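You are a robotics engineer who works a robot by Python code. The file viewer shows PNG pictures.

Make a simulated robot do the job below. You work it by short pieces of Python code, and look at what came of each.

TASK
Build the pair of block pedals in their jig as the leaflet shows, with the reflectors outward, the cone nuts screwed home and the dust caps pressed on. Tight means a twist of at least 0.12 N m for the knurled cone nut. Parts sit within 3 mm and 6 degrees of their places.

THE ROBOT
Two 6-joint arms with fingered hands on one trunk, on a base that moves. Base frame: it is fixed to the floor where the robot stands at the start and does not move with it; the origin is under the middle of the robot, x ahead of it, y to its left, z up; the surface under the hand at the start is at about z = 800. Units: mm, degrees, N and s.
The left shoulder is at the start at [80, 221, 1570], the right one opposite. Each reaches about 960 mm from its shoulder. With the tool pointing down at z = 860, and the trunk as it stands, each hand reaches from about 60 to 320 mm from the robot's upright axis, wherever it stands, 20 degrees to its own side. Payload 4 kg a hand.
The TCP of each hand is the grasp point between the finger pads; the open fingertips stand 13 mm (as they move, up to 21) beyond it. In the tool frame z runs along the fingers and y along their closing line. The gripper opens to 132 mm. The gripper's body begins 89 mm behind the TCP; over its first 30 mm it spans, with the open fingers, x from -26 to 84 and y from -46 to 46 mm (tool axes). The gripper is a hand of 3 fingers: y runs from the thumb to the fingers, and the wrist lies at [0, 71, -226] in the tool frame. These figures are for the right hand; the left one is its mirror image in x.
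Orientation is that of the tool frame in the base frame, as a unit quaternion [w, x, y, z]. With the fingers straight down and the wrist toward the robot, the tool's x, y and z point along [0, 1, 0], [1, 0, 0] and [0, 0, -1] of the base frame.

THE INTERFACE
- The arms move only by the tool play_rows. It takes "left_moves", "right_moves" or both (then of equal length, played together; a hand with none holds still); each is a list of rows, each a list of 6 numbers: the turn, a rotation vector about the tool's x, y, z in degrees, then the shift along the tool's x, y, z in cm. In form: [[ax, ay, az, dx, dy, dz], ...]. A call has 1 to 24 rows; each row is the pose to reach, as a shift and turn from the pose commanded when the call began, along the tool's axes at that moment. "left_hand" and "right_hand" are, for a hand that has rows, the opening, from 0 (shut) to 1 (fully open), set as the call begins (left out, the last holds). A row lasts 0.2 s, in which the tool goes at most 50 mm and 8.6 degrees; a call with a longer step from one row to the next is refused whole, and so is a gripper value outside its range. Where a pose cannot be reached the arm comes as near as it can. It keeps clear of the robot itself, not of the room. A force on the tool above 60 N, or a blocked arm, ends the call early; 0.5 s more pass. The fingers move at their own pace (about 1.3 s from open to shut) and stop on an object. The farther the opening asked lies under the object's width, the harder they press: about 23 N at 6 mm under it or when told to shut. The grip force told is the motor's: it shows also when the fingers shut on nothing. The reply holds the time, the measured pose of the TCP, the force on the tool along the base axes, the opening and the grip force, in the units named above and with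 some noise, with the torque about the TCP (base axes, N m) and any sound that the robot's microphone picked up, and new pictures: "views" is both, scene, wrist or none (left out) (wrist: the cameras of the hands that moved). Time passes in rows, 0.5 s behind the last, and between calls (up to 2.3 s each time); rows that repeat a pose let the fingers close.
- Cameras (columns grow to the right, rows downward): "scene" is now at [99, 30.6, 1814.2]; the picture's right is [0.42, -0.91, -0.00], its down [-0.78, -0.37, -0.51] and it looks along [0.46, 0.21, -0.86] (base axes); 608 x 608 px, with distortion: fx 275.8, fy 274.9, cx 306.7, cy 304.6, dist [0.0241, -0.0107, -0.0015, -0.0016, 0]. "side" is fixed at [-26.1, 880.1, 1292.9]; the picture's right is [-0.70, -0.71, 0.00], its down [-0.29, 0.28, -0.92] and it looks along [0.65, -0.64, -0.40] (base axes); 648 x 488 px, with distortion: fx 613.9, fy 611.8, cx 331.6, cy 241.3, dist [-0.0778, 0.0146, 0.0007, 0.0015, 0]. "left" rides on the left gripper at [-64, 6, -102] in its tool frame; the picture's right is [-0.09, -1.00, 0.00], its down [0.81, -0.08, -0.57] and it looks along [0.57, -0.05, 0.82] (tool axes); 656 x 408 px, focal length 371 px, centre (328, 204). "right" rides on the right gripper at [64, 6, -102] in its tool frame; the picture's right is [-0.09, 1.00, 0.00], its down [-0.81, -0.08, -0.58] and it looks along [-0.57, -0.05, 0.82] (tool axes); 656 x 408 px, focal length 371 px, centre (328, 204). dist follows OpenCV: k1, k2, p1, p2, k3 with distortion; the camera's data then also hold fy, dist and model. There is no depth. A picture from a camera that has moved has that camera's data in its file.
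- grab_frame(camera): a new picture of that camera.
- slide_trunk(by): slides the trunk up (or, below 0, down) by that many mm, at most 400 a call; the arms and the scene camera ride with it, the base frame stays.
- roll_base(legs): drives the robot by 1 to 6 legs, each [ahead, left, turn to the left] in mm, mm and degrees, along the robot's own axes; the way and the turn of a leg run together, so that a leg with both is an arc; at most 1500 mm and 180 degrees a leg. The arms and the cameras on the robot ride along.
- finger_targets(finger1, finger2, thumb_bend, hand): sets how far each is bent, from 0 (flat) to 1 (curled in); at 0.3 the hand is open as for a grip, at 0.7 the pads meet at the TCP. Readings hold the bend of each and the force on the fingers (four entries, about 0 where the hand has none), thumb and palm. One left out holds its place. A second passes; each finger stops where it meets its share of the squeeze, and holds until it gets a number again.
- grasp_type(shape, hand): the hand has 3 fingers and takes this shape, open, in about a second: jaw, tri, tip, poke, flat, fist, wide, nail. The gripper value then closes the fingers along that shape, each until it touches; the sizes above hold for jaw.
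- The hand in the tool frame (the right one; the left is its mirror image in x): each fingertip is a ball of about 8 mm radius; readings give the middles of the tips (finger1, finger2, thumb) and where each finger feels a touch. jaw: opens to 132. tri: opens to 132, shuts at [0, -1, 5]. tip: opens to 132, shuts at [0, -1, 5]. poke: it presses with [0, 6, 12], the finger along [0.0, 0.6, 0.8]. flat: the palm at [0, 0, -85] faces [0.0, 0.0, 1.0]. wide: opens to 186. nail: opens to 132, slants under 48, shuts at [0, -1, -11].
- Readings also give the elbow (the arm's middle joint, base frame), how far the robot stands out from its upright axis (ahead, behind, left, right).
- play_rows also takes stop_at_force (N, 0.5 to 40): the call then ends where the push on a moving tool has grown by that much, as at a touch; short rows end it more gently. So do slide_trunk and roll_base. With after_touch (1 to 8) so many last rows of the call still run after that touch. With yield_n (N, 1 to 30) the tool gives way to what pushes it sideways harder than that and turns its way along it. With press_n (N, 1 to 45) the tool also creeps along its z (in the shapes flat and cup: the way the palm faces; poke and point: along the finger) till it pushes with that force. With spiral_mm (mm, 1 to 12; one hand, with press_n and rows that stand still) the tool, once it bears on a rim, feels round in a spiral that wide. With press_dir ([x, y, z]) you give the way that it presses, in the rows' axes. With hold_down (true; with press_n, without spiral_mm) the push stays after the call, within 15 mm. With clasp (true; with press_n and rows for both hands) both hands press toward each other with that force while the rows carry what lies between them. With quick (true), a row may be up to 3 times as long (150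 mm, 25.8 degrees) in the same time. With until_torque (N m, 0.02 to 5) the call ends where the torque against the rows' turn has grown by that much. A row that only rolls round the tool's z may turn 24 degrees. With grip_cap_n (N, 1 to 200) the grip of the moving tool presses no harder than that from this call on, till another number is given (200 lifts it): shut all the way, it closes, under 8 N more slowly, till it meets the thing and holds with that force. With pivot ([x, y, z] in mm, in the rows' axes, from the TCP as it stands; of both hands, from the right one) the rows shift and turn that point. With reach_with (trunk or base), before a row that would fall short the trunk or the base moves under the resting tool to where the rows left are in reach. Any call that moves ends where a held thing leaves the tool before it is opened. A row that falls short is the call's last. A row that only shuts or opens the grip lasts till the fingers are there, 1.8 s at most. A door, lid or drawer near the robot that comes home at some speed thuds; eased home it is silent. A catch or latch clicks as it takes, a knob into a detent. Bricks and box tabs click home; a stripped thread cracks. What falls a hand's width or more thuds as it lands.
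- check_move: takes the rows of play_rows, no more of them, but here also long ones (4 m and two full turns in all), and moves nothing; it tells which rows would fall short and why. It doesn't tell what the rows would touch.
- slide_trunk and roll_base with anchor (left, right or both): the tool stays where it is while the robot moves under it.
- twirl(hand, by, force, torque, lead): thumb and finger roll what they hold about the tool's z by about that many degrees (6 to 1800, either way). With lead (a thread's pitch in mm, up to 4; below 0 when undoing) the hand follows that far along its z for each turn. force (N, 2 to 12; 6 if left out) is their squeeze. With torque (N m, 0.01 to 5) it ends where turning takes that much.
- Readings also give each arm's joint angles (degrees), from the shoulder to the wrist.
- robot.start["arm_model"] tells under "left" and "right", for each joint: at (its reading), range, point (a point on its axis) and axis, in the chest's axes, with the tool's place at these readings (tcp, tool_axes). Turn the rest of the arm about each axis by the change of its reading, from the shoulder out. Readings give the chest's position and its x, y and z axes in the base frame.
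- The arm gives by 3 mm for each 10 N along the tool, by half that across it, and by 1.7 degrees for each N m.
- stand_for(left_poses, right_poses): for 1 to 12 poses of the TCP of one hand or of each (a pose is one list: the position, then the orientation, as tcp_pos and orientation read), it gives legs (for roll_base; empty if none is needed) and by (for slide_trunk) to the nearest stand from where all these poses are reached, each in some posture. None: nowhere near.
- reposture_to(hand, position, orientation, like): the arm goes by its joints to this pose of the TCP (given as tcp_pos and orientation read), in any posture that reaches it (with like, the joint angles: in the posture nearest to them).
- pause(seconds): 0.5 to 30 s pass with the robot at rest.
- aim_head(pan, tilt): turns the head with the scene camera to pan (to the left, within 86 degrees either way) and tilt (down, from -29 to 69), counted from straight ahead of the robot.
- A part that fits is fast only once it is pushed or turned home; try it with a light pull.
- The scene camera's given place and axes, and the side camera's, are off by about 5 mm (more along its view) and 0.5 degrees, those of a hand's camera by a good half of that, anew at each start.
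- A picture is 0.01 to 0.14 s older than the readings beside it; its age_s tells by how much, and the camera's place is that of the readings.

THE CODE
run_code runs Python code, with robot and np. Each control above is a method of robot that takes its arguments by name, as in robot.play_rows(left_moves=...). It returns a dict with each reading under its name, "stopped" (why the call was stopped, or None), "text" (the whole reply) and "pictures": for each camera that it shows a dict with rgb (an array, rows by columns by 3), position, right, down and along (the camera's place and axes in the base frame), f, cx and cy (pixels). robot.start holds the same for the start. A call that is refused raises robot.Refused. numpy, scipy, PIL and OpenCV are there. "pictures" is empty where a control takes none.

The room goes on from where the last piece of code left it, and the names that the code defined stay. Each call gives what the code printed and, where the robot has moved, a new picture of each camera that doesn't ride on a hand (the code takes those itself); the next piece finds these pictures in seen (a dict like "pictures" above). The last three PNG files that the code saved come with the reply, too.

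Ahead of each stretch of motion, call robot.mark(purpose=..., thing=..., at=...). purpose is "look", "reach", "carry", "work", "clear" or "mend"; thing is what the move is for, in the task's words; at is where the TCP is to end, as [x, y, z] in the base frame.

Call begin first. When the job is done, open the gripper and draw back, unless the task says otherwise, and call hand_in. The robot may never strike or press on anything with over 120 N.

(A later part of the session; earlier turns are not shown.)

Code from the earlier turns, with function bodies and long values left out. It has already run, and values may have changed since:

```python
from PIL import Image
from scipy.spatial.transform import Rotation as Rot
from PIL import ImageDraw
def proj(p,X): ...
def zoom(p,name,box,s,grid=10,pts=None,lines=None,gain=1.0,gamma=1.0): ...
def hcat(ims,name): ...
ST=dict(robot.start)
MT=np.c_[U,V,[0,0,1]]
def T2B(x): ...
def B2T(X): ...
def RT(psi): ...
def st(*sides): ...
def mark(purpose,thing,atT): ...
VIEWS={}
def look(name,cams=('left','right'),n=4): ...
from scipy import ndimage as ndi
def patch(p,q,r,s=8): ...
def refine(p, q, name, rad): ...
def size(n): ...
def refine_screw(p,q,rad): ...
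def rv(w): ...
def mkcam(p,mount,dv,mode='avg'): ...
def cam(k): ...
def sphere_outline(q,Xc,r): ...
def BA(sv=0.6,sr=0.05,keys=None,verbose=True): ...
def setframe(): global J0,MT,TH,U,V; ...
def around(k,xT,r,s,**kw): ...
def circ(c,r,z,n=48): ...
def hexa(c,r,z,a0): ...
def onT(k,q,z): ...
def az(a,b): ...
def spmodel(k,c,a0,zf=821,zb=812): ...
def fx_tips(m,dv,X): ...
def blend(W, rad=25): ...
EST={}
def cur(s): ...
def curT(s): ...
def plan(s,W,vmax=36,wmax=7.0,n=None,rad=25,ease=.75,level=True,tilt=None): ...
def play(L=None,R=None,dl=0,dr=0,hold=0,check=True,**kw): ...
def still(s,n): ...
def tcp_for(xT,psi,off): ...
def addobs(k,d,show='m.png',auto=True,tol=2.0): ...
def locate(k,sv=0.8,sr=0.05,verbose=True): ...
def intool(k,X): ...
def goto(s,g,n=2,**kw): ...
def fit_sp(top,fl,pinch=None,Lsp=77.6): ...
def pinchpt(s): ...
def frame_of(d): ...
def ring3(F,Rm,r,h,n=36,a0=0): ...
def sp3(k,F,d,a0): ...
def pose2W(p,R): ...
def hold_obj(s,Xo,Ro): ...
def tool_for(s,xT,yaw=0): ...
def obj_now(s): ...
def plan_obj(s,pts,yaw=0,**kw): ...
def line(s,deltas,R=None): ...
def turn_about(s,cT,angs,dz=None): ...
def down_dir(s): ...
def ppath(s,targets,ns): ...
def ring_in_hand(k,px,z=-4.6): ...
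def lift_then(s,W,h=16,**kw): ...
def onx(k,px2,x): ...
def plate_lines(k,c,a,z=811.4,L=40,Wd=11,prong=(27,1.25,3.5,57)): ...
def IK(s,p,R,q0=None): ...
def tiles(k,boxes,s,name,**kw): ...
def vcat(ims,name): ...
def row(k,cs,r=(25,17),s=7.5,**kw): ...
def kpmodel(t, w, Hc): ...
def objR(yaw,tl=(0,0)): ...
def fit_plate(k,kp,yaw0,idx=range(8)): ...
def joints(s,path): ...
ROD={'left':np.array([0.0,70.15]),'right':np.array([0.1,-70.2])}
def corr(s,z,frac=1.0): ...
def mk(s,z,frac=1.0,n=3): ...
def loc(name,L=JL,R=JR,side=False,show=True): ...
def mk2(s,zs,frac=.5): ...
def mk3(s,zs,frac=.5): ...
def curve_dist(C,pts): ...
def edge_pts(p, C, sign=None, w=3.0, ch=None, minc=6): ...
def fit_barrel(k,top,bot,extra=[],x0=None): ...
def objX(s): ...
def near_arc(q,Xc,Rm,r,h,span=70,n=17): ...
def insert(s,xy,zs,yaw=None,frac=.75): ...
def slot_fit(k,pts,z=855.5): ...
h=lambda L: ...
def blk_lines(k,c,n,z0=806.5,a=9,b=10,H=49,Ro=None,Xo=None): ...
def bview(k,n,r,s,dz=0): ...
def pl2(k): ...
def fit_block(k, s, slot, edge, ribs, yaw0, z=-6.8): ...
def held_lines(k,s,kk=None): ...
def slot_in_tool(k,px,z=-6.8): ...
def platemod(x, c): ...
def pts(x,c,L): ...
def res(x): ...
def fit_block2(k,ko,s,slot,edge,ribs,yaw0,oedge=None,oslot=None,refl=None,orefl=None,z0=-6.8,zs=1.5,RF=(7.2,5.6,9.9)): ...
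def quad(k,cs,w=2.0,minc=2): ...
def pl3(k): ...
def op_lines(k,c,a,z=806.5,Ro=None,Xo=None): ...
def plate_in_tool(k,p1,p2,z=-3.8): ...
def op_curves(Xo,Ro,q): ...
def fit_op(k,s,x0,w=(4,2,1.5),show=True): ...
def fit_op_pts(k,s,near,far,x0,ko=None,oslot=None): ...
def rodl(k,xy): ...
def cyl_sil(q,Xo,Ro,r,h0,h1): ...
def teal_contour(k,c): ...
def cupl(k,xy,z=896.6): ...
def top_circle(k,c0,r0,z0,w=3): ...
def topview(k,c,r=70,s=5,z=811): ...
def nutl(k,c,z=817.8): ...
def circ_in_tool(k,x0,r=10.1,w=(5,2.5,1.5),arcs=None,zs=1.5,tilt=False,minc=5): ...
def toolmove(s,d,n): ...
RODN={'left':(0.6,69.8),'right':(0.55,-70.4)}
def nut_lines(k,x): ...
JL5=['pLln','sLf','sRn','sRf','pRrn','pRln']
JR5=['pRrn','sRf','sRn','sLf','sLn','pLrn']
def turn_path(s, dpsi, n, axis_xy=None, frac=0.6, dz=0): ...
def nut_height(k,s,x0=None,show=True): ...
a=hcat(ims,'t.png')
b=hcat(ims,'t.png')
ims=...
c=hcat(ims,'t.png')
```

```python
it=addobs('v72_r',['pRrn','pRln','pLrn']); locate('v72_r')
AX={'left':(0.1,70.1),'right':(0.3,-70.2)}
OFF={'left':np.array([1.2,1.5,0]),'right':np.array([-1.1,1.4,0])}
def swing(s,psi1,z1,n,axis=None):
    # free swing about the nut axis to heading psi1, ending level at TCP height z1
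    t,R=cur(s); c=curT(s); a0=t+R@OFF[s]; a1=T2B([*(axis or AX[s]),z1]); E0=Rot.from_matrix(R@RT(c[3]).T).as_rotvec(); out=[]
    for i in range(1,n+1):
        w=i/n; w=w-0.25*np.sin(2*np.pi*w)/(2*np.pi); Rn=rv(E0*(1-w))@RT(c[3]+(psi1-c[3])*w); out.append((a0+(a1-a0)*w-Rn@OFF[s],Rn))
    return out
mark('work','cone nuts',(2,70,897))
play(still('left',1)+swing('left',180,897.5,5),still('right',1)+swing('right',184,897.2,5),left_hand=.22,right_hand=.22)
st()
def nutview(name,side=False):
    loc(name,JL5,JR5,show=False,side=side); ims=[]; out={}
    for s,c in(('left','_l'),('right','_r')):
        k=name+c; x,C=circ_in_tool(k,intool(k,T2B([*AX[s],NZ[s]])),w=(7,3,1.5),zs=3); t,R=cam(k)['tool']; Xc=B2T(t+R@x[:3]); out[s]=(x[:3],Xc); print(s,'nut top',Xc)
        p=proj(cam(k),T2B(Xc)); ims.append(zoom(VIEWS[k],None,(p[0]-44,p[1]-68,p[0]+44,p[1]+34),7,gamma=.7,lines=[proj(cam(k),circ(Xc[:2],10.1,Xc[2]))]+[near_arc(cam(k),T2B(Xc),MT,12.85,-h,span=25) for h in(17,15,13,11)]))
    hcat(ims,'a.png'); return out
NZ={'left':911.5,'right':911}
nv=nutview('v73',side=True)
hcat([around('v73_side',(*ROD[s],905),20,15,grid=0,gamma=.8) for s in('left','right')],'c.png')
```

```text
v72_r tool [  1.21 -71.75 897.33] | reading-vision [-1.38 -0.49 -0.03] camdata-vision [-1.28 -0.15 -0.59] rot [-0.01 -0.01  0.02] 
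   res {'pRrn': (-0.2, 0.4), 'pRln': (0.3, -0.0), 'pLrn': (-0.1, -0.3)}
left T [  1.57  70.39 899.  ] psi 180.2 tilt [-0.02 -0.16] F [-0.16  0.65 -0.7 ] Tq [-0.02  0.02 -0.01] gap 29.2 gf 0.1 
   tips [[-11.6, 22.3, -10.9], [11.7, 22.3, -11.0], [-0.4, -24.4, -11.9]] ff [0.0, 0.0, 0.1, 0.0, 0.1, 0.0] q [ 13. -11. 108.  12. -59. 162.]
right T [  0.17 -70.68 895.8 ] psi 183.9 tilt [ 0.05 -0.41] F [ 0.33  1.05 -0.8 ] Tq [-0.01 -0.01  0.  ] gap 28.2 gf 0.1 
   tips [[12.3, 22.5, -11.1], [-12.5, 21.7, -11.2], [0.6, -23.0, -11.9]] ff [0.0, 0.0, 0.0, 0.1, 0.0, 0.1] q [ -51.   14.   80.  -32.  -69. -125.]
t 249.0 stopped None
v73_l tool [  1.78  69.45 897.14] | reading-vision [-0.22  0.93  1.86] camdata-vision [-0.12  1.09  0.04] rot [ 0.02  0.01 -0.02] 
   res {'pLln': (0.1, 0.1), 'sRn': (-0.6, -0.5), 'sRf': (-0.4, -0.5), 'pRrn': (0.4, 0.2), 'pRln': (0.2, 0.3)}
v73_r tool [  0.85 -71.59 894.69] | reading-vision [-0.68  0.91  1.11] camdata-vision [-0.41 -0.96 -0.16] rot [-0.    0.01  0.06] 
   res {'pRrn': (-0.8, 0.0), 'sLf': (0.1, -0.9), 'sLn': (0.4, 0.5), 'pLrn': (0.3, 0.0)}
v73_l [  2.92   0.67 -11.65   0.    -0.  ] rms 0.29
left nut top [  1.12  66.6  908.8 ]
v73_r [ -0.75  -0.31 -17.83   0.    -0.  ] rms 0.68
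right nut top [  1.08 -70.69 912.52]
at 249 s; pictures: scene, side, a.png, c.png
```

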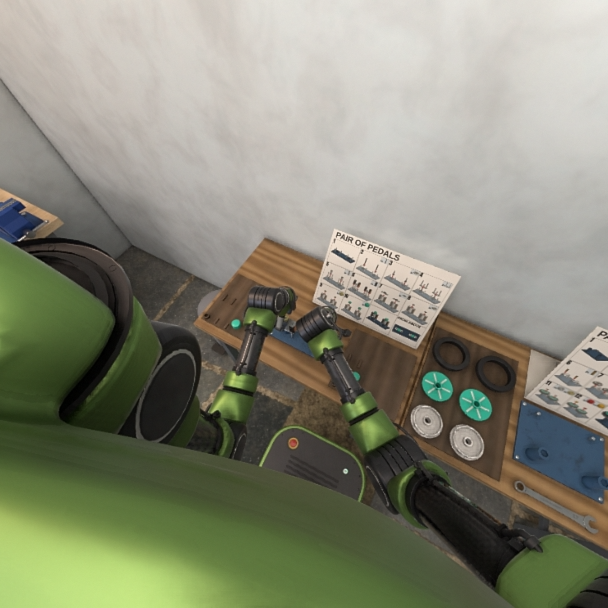

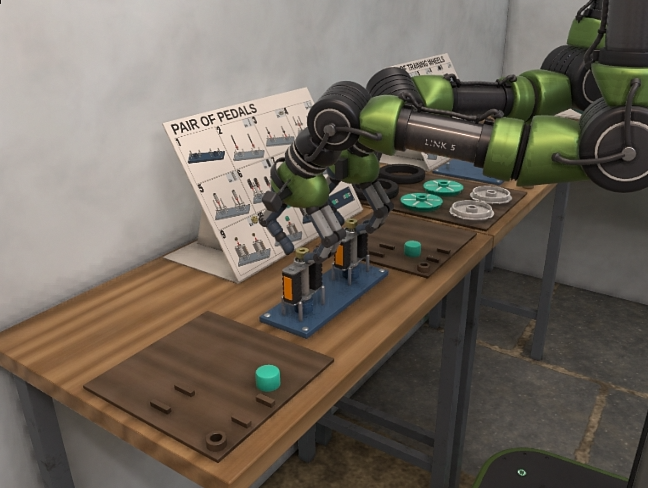

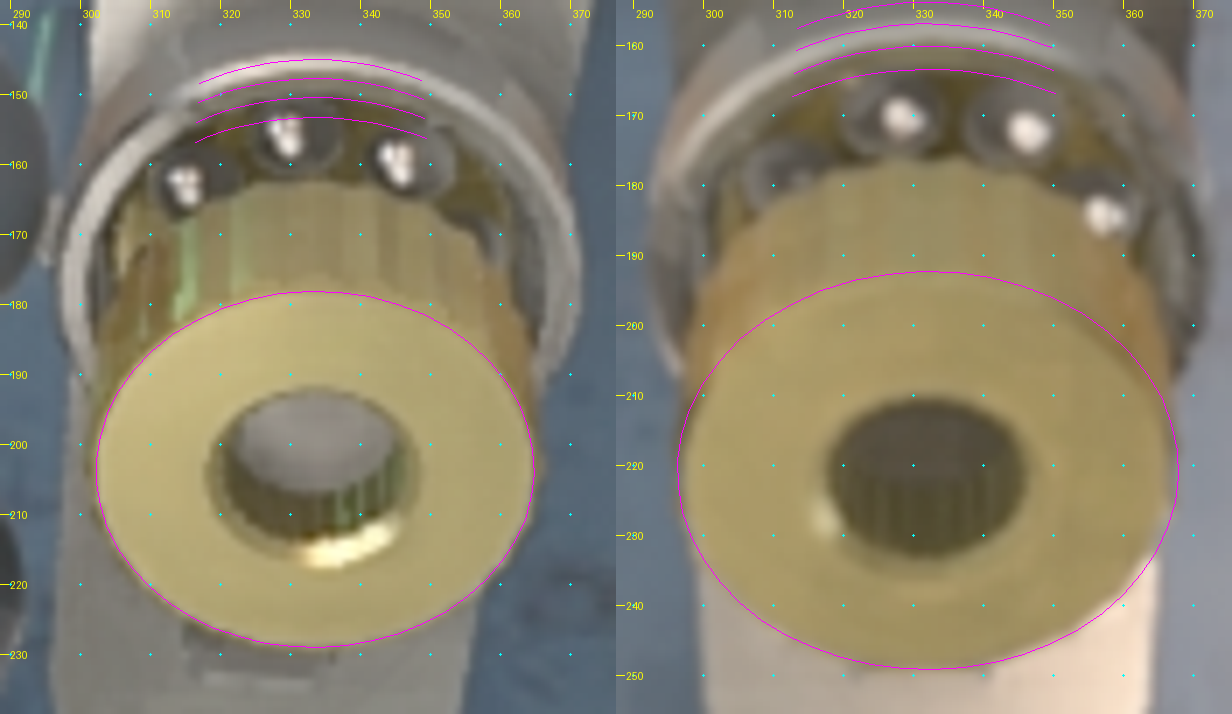

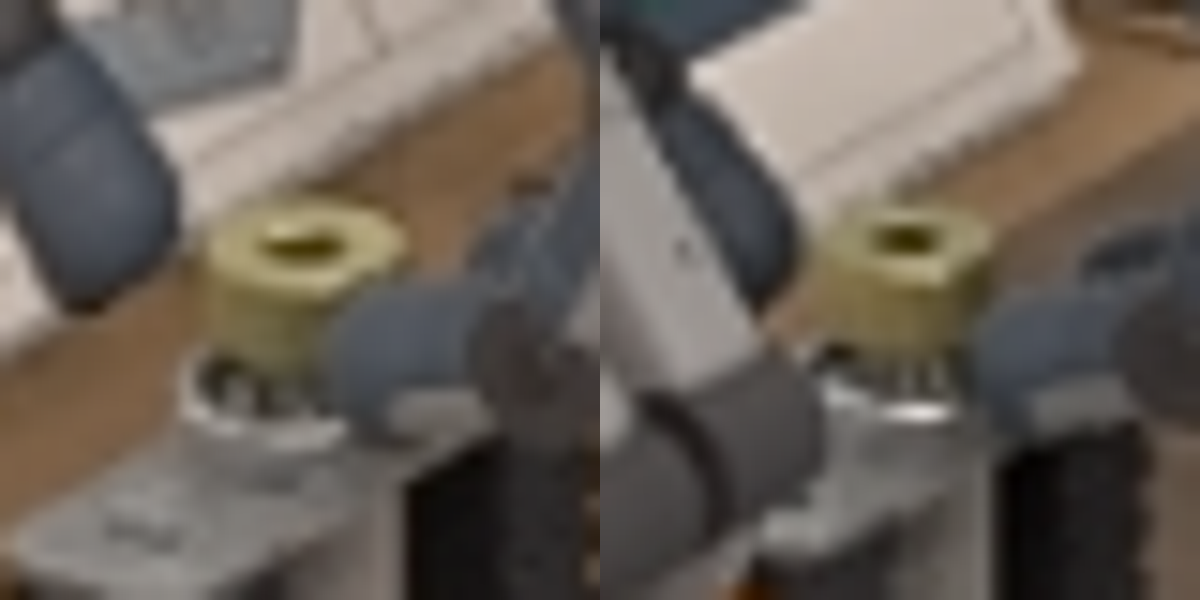

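```python
def side_h(k,zs={'left':912,'right':912},zr=896.6,sc=22,r=14):
    q=cam(k); ims=[]
    for s in('left','right'):
        ims.append(around(k,(*AX[s],904),r,sc,grid=0,gamma=.8,lines=[proj(q,circ(AX[s],10.3,zs[s])),proj(q,circ(AX[s],4.3,zs[s])),proj(q,circ(AX[s],12,zr))]))
    return ims
hcat(side_h('v73_side'),'a.png')
q=cam('v73_side'); print(proj(q,T2B([0,70,912]))-proj(q,T2B([0,70,902])),proj(q,T2B([0,-70,912]))-proj(q,T2B([0,-70,902])))
```

```text
[-0.17 -6.02] [ 0.04 -5.51]
at 249 s; pictures: a.png
```

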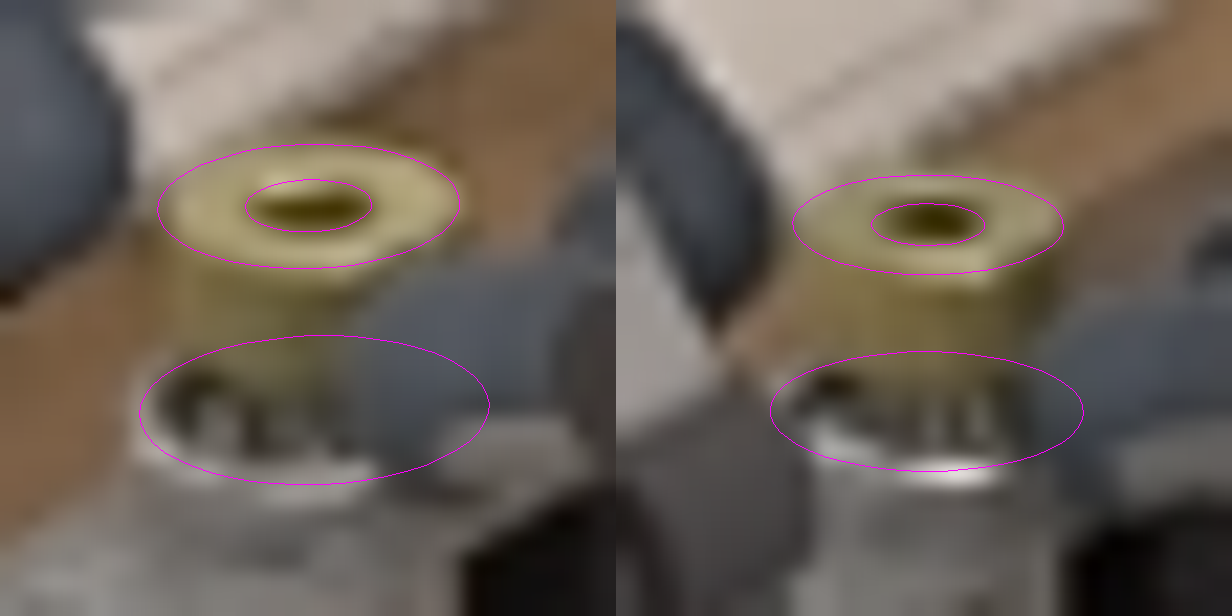

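```python
def stroke(ztcp,dpsi=-80,press=4,cap=8,n=5,sides=('left','right'),**kw):
    P={}
    for s in sides:
        t,R=cur(s); psi=curT(s)[3]; a0=t+R@OFF[s]; a=T2B([*AX[s],ztcp[s]]); a[:2]=a0[:2]+(a[:2]-a0[:2])*.6
        out=[(a-R@OFF[s],R)]
        for i in range(1,n+1):
            w=i/n; w=w-0.25*np.sin(2*np.pi*w)/(2*np.pi); Rn=rv([0,0,np.radians(dpsi*w)])@R; out.append((a-Rn@OFF[s],Rn))
        P[s]=out
    kw.update({s+'_hand':0 for s in sides})
    if press: kw['press_n']=press
    play(P.get('left'),P.get('right'),grip_cap_n=cap,**kw); brief()
def brief():
    for s in('left','right'): print('  ',s,np.round(curT(s),1),'F',np.round(MT.T@np.array(ST[s+'_wrist_force']),1),'Tz',ST[s+'_wrist_torque'][2],'gap',ST[s+'_finger_gap'],'ff',ST[s+'_finger forces'][:2],ST[s+'_finger forces'][4],'t',ST['time_s'])
def back(ztcp,sides=('left','right'),psi={'left':180,'right':184},n=4):
    P={s:still(s,1)+swing(s,psi[s],ztcp[s],n) for s in sides}
    play(P.get('left'),P.get('right'),**{s+'_hand':.22 for s in sides})
stroke({'left':897.3,'right':897.5})
look('v74',['left','right'])
hcat([zoom(VIEWS[k],None,(285,130,390,250),6,gamma=.7) for k in('v74_l','v74_r')],'b.png')
```

```text
left [  1.1  68.4 894.3 100. ] F [-0.5 -0.6  1.5] Tz -0.01 gap 12.4 ff [3.1, 4.1] 6.6 t 250.8
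   right [ -1.7 -72.1 895.8 103.6] F [ 0.5 -0.5  1.7] Tz -0.02 gap 12.3 ff [3.0, 4.9] 7.1 t 250.8
at 251 s; pictures: scene, side, b.png
```

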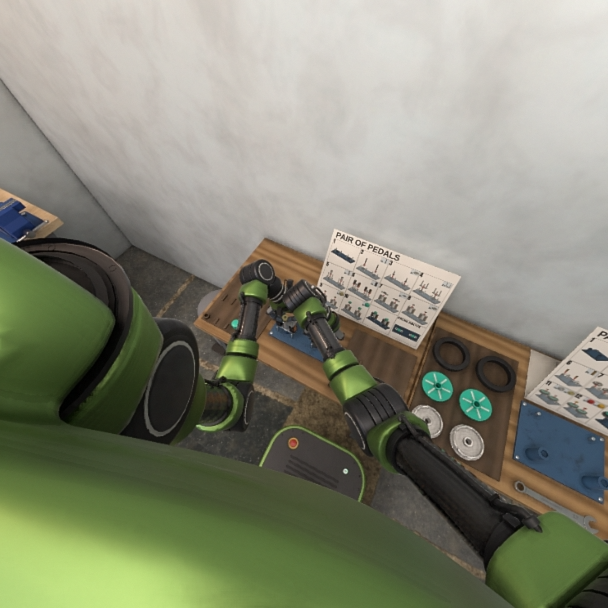

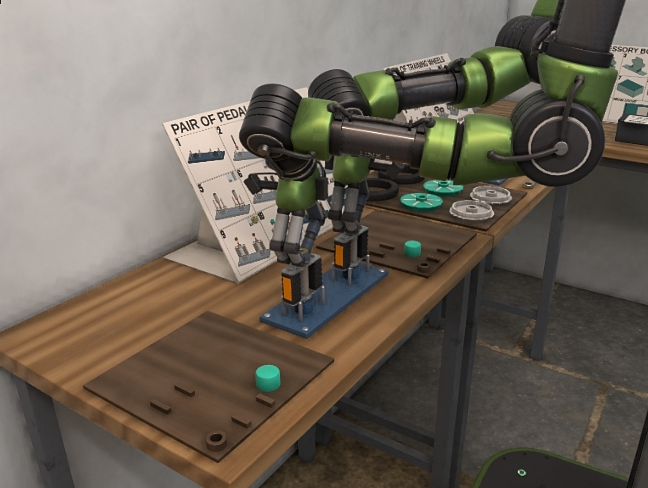

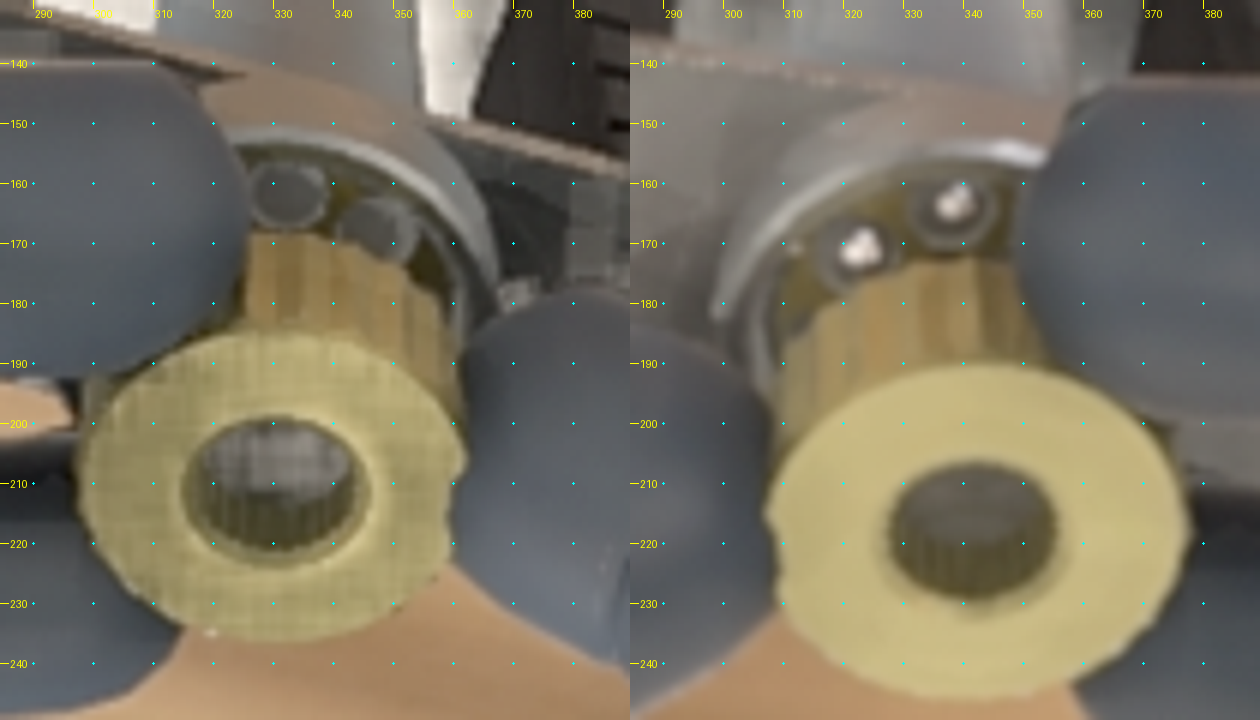

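```python
def bore_depth(k,x0,plot=None):
    q=cam(k); t,R=q['tool']
    import io,contextlib
    with contextlib.redirect_stdout(io.StringIO()): x,C=circ_in_tool(k,x0,w=(7,3,1.5),zs=1)
    Xc=t+R@x[:3]; w=q['position']-Xc; w[2]=0; w/=np.linalg.norm(w); n=np.cross([0,0,1.],w)
    g=VIEWS[k]['rgb'].astype(float)
    def prof(r,hs,sg,span):
        a=np.radians(np.linspace(-span,span,15)); out=[]
        for h in hs:
            P_=proj(q,Xc+r*(sg*np.cos(a)[:,None]*w+np.sin(a)[:,None]*n)+[0,0,-h]); out.append([ndi.map_coordinates(g[...,j],[P_[:,1],P_[:,0]],order=1).mean() for j in range(3)])
        return np.array(out)
    hs=np.arange(0,9,.1); pr=prof(4.0,hs,-1,30); hc=np.arange(9,21,.1); pc=prof(12.85,hc,1,12)
    return x,hs,pr,hc,pc
try:
    import matplotlib; matplotlib.use('Agg'); import matplotlib.pyplot as plt; HAVE=True
except Exception as e: HAVE=False
print(HAVE)
def plotp(items,name):
    W,H=620,300; o=Image.new('RGB',(2*W,H*len(items)),'white'); d=ImageDraw.Draw(o); cols=['red','green','blue','black','orange','purple']
    for r,grp in enumerate(items):
        for i,(k,x0) in enumerate(grp):
            x,hs,pr,hc,pc=bore_depth(k,x0); d.text((10,r*H+10+12*i),k+str(np.round(x[:3],1)),fill=cols[i])
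            for c,(h,p) in enumerate(((hs,pr[:,2]),(hc,pc[:,2]))):
                p=(p-p.min())/(p.max()-p.min()); d.line([(c*W+20+(a-h[0])/(h[-1]-h[0])*(W-40),r*H+H-25-b*(H-60)) for a,b in zip(h,p)],fill=cols[i])
                for a in range(int(h[0]),int(h[-1])+1): d.text((c*W+18+(a-h[0])/(h[-1]-h[0])*(W-40),r*H+H-18),'|%d'%a,fill='black')
    o.save(name)
plotp([[('v71_l',(1.3,1.4,-14.5)),('v72_l',(3.3,1.1,-16)),('v73_l',(1.3,.7,-14.5)),('v74_l',(1.5,1.5,-17))],[('v71_r',(-1.3,1.2,-14.5)),('v72_r',(-1.3,1.2,-14.5)),('v73_r',(-1,-.3,-17.5)),('v74_r',(-1,2.3,-16.5))]],'a.png')
```

```text
False
at 251 s; pictures: a.png
```

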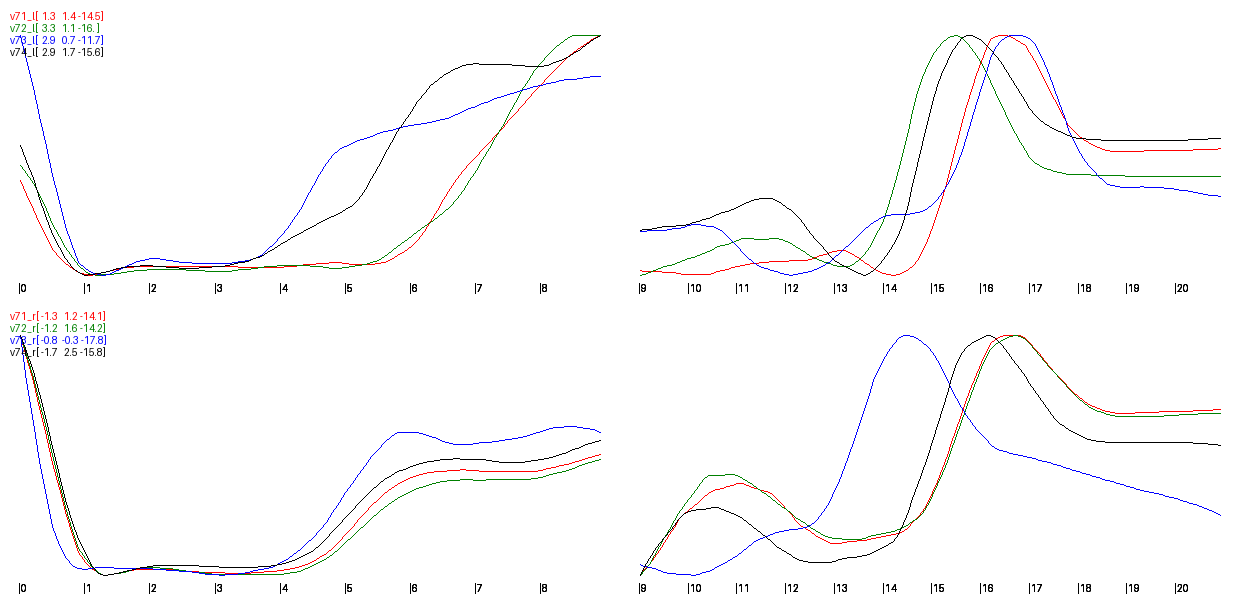

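```python
import io,contextlib
def quiet(f,*a,**k):
    with contextlib.redirect_stdout(io.StringIO()): return f(*a,**k)
VN=[75]
def stroke(ztcp,dpsi=-90,cap=8,n=5,sides=('left','right'),dz=-.5,**kw):
    P={}
    for s in sides:
        t,R=cur(s); a0=t+R@OFF[s]; a=T2B([*AX[s],ztcp[s]]); a=a0+(a-a0)*.5
        out=[(a-R@OFF[s],R)]
        for i in range(1,n+1):
            w=i/n; w=w-0.2*np.sin(2*np.pi*w)/(2*np.pi); Rn=rv([0,0,np.radians(dpsi*w)])@R; out.append((a+[0,0,dz*w]-Rn@OFF[s],Rn))
        P[s]=out
    kw.update({s+'_hand':0 for s in sides})
    play(P.get('left'),P.get('right'),grip_cap_n=cap,**kw); brief()
    if ST['stopped'] is None:
        for s in sides: EST[s]=(ST['time_s'],*P[s][-1])
    return ST['stopped']
def back(ztcp,sides=('left','right'),psi={'left':181,'right':194},n=5):
    P={s:still(s,1)+swing(s,psi[s],ztcp[s],n) for s in sides}
    play(P.get('left'),P.get('right'),**{s+'_hand':.21 for s in sides})
    name='v%d'%VN[0]; VN[0]+=1
    quiet(loc,name,JL5 if 'left' in sides else None,JR5 if 'right' in sides else None,show=False,side=True)
    print(name,[np.round(curT(s),1) for s in sides]); return name
ZT_={'left':897.3,'right':897.8}
for i in range(4):
    nm=back(ZT_)
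    if stroke(ZT_,until_torque=0.1): break
    for s in ZT_: ZT_[s]-=.3
nm=back(ZT_)
vcat([hcat(side_h(k),'t.png') for k in('v75_side',nm+'_side')],'a.png')
hcat([zoom(VIEWS[nm+c],None,(285,130,390,250),6,gamma=.7) for c in('_l','_r')],'b.png')
plotp([[('v75_l',(1.3,1.4,-14.5)),('v77_l',(1.3,1.4,-14.5)),(nm+'_l',(1.3,1.4,-14.5))],[('v75_r',(-1.3,1.2,-14.5)),('v77_r',(-1.3,1.2,-14.5)),(nm+'_r',(-1.3,1.2,-14.5))]],'c.png')
```

```text
v75 [array([  3.3,  72.7, 895.8, 181.2]), array([  3.7, -69.6, 896.7, 194.4])]
   left [  1.7  69.2 896.4  91.1] F [0.4 0.1 0.4] Tz 0.05 gap 10.8 ff [3.0, 4.0] 6.2 t 255.3
   right [ -0.6 -73.  896.8 104.1] F [-0.   0.9  0. ] Tz 0.01 gap 12.3 ff [2.5, 3.9] 5.4 t 255.3
v76 [array([  1.1,  69.7, 896.8, 180.8]), array([  1.3, -72.6, 898.2, 194. ])]
   left [  0.3  68.8 898.5  90.7] F [ 0.5 -0.   0.3] Tz -0.01 gap 11.2 ff [2.6, 3.9] 5.8 t 260.7
   right [ -2.  -71.2 897.2 103.8] F [0.5 0.1 0.3] Tz 0.04 gap 10.7 ff [2.4, 5.0] 6.5 t 260.7
v77 [array([  0.2,  71.9, 897.7, 181.1]), array([  2.6, -69.7, 896.4, 194. ])]
   left [  1.4  69.  897.1  91.1] F [-0.5  1.3  0.3] Tz 0.02 gap 10.0 ff [2.8, 4.8] 7.1 t 266.0
   right [ -0.7 -71.7 896.8 104. ] F [-0.3  0.2 -0.2] Tz 0.01 gap 11.2 ff [2.8, 4.2] 6.7 t 266.0
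v78 [array([  2.9,  71.2, 896.3, 181.1]), array([  1.4, -70.9, 897.2, 193.9])]
   left [  0.4  68.3 896.   90.9] F [-0.1 -0.4  0.8] Tz 0.02 gap 10.9 ff [3.2, 3.7] 6.3 t 272.0
   right [ -1.1 -72.7 898.  103.8] F [ 0.6  0.3 -0.7] Tz 0.03 gap 11.0 ff [3.0, 4.5] 6.7 t 272.0
v79 [array([  0.8,  72.3, 895.5, 180.9]), array([  2. , -71.9, 896.8, 193.8])]
at 275 s; pictures: scene, side, a.png, b.png, c.png
```

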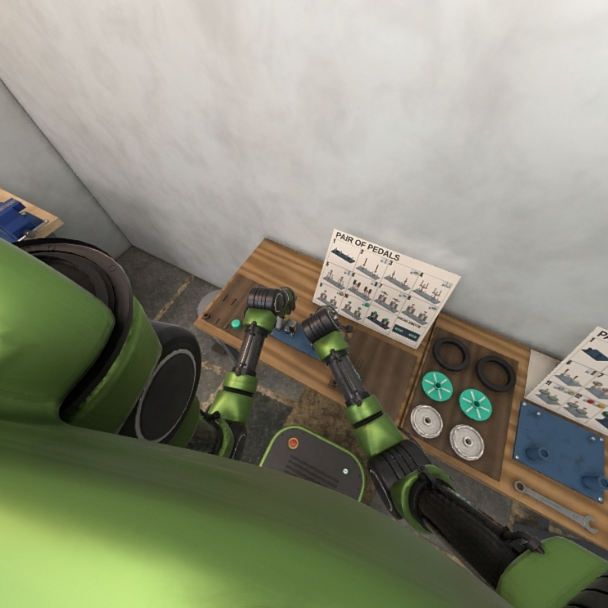

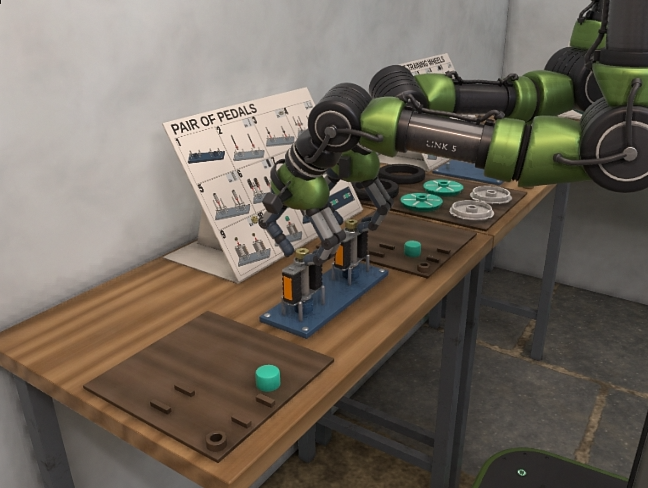

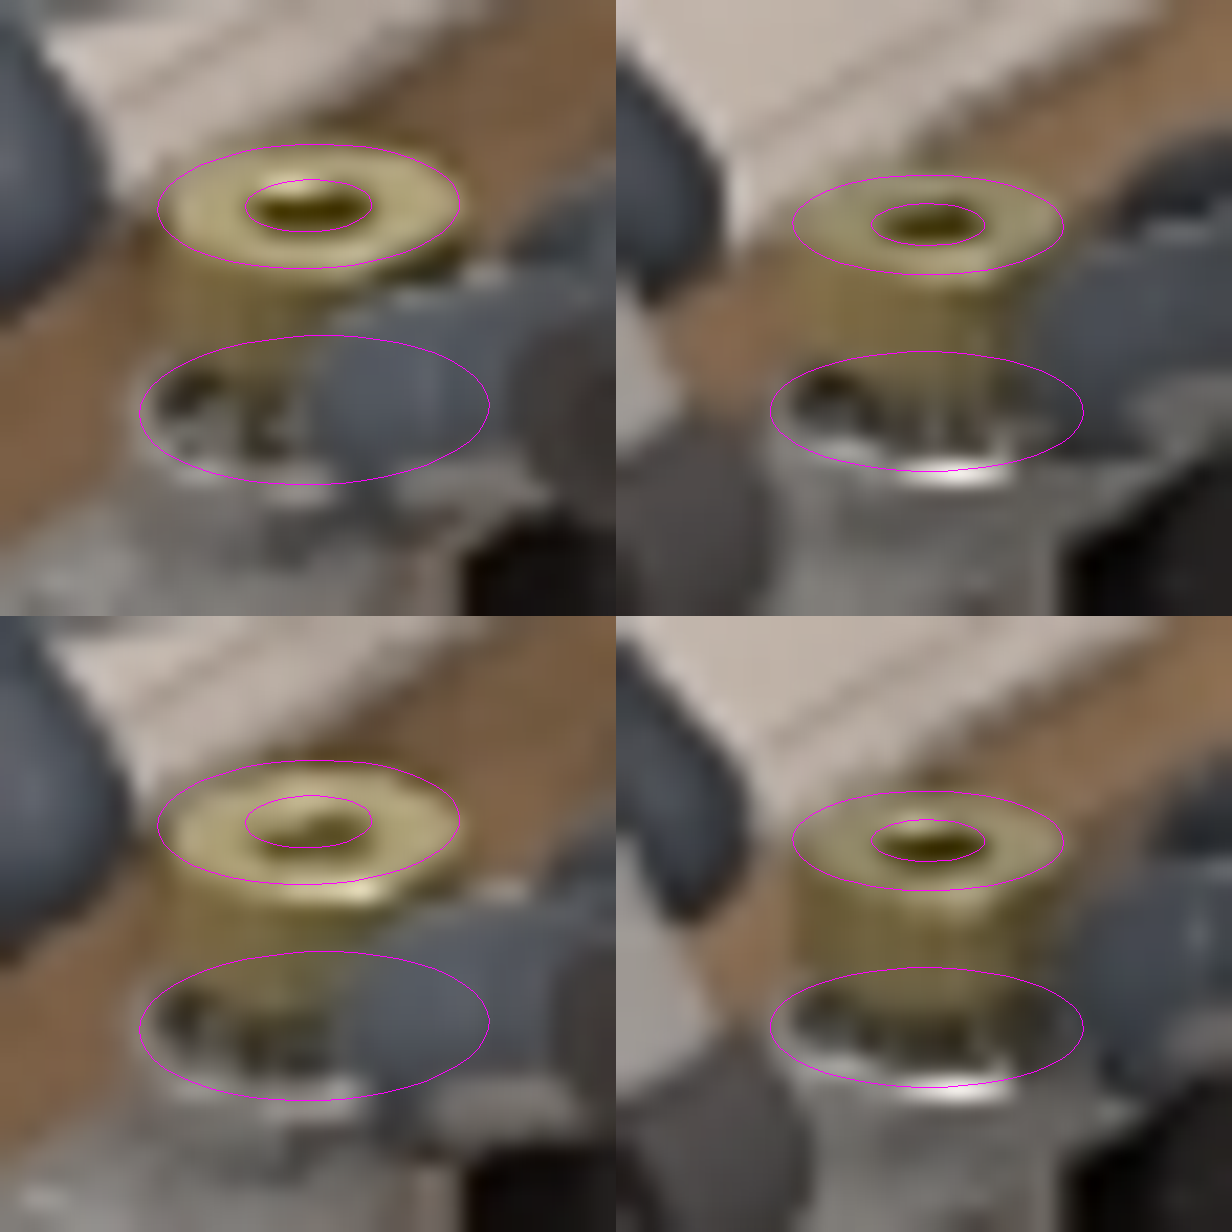

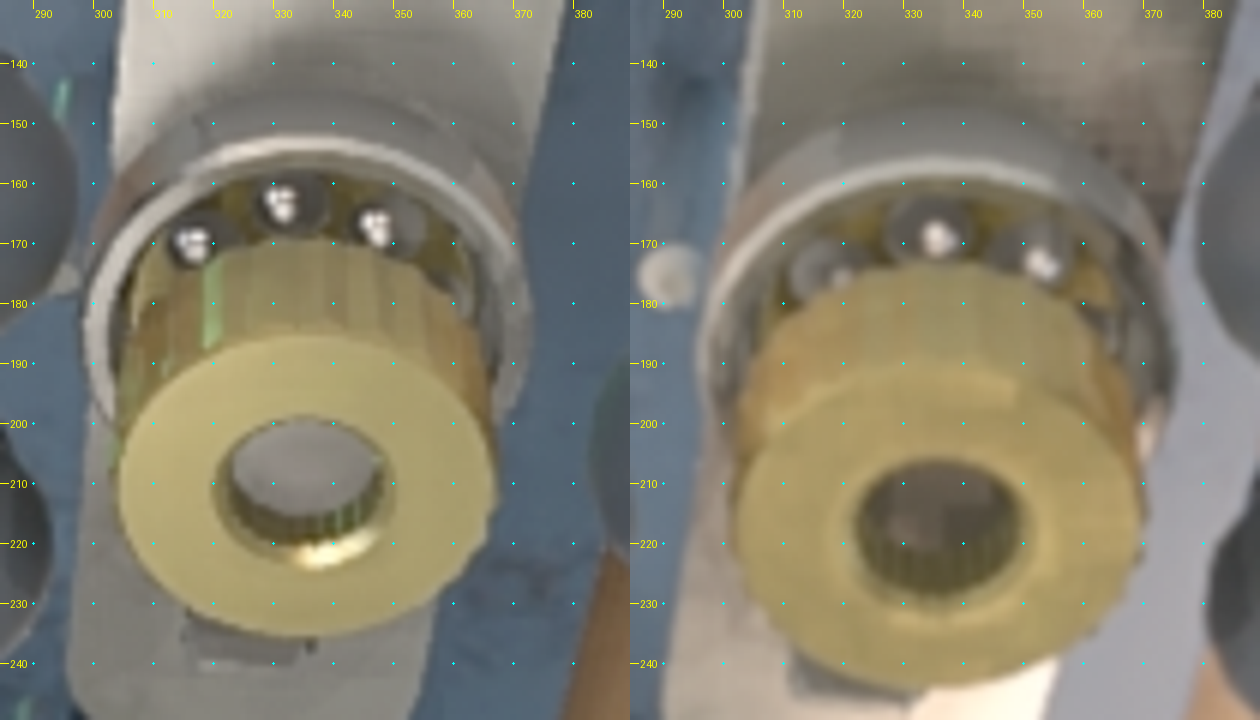

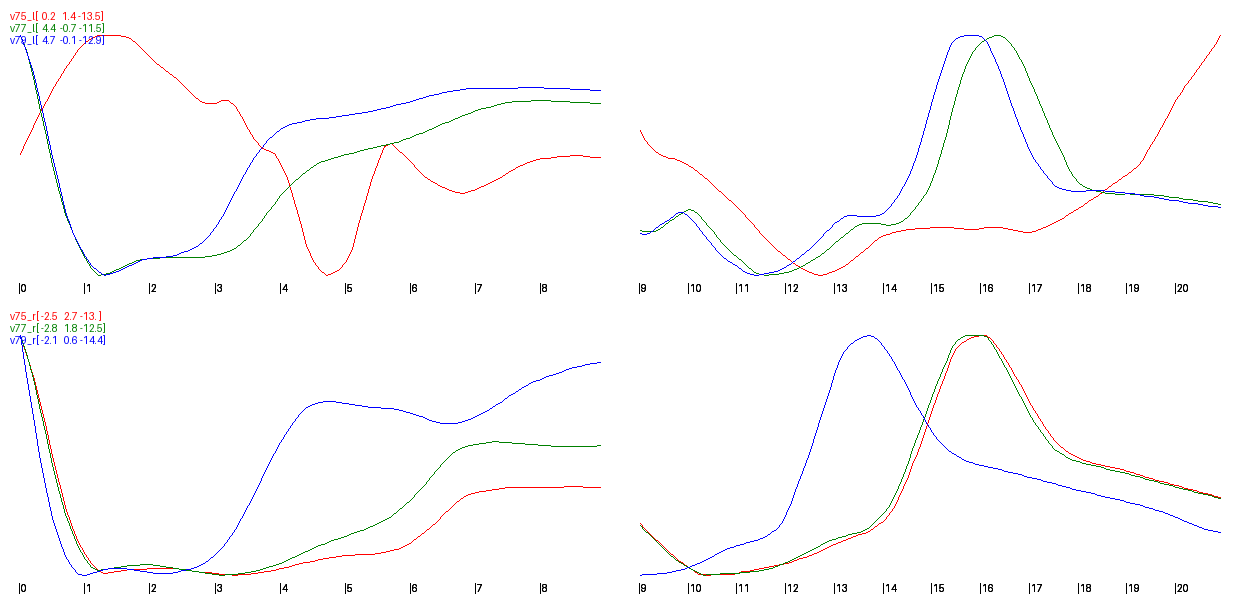

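```python
ZT_={'left':896.5,'right':897.0}
for i in range(8):
    if stroke(ZT_,cap=11,until_torque=0.09,dz=-.4): print('STOP',ST['stopped']); break
    if max(ST[s+'_wrist_torque'][2] for s in ZT_)>.09: print('torque'); break
    for s in ZT_: ZT_[s]=max(895.5,ZT_[s]-.25)
    nm=back(ZT_)
vcat([hcat(side_h(k),'t.png') for k in('v79_side',nm+'_side')],'a.png')
hcat([zoom(VIEWS[nm+c],None,(285,130,390,250),6,gamma=.7) for c in('_l','_r')],'b.png')
```

```text
left [  0.2  67.7 895.4  91. ] F [ 0.3 -0.2 -0.7] Tz 0.01 gap 9.9 ff [4.1, 3.8] 6.9 t 277.6
   right [ -0.9 -73.3 897.1 104.3] F [ 0.8 -0.4 -0.2] Tz 0.03 gap 10.1 ff [4.1, 6.0] 9.1 t 277.6
v80 [array([  1.3,  69.5, 895.9, 181.1]), array([  1. , -70.1, 895.8, 194.3])]
   left [  1.3  69.5 895.2  91.1] F [0.4 0.1 0.1] Tz 0.0 gap 10.8 ff [3.7, 5.5] 8.6 t 283.6
   right [ -1.6 -73.3 897.3 104.1] F [ 0.3 -0.7 -0.4] Tz 0.01 gap 10.5 ff [2.9, 4.1] 6.2 t 283.6
v81 [array([  0.8,  73.7, 897.7, 180.8]), array([  2.6, -71.7, 897.1, 194. ])]
   left [  2.5  69.4 894.1  91. ] F [-0.6  0.2  0.3] Tz 0.05 gap 10.9 ff [4.0, 5.2] 8.4 t 288.7
   right [ -1.  -71.9 897.3 104.1] F [-0.7  0.8  0.3] Tz 0.03 gap 10.9 ff [3.7, 5.3] 7.6 t 288.7
v82 [array([  3.1,  70.9, 895.4, 181.1]), array([  1.8, -70.3, 897.5, 193.7])]
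   left [  0.7  68.5 894.6  91.1] F [-0.2  0.1 -0.1] Tz 0.0 gap 11.0 ff [4.7, 5.5] 9.3 t 294.7
   right [ -0.9 -71.8 896.2 104. ] F [ 0.8 -0.6  1. ] Tz 0.03 gap 10.3 ff [3.2, 4.6] 7.5 t 294.7
v83 [array([  1.7,  72.2, 895.7, 180.9]), array([  2. , -71.9, 894.8, 194.1])]
   left [ -0.1  67.  894.9  90.9] F [0.5 0.6 0.3] Tz -0.01 gap 11.1 ff [4.4, 5.0] 8.0 t 300.2
   right [  0.2 -71.6 895.4 104.4] F [ 0.3 -1.6  1.6] Tz 0.03 gap 11.3 ff [3.4, 4.9] 7.5 t 300.2
v84 [array([  1.2,  70.5, 895.2, 181.1]), array([  2.7, -69.8, 894.5, 194.2])]
   left [  0.3  67.1 895.4  91.2] F [1.9 0.2 1.1] Tz 0.03 gap 10.8 ff [4.2, 4.4] 7.9 t 305.5
   right [ -1.2 -72.3 896.7 104. ] F [0.5 0.5 0.7] Tz 0.03 gap 10.7 ff [4.2, 5.7] 8.8 t 305.5
v85 [array([  1.2,  70.2, 895.9, 180.8]), array([  1.1, -71.3, 896.3, 193.9])]
   left [  1.9  69.4 896.1  91.1] F [ 0.2 -0.9  0. ] Tz 0.05 gap 10.0 ff [1.2, 7.4] 7.1 t 310.9
   right [ -1.4 -71.4 896.9 104.3] F [-0.5  0.5  0.4] Tz 0.01 gap 10.7 ff [4.4, 5.4] 8.8 t 310.9
v86 [array([  1.8,  73. , 895.3, 181. ]), array([  1.9, -71.2, 895.7, 193.9])]
   left [  0.9  69.6 894.7  91.4] F [-0.2  0.   0.6] Tz 0.01 gap 10.4 ff [2.5, 8.9] 10.4 t 317.8
   right [ -1.3 -70.4 894.9 104.3] F [-0.4 -0.7  0. ] Tz 0.04 gap 10.8 ff [3.3, 4.2] 6.8 t 317.8
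v87 [array([  2. ,  70.1, 894.9, 181. ]), array([  2.8, -70.7, 896.3, 194.3])]
at 321 s; pictures: scene, side, t.png, a.png, b.png
```

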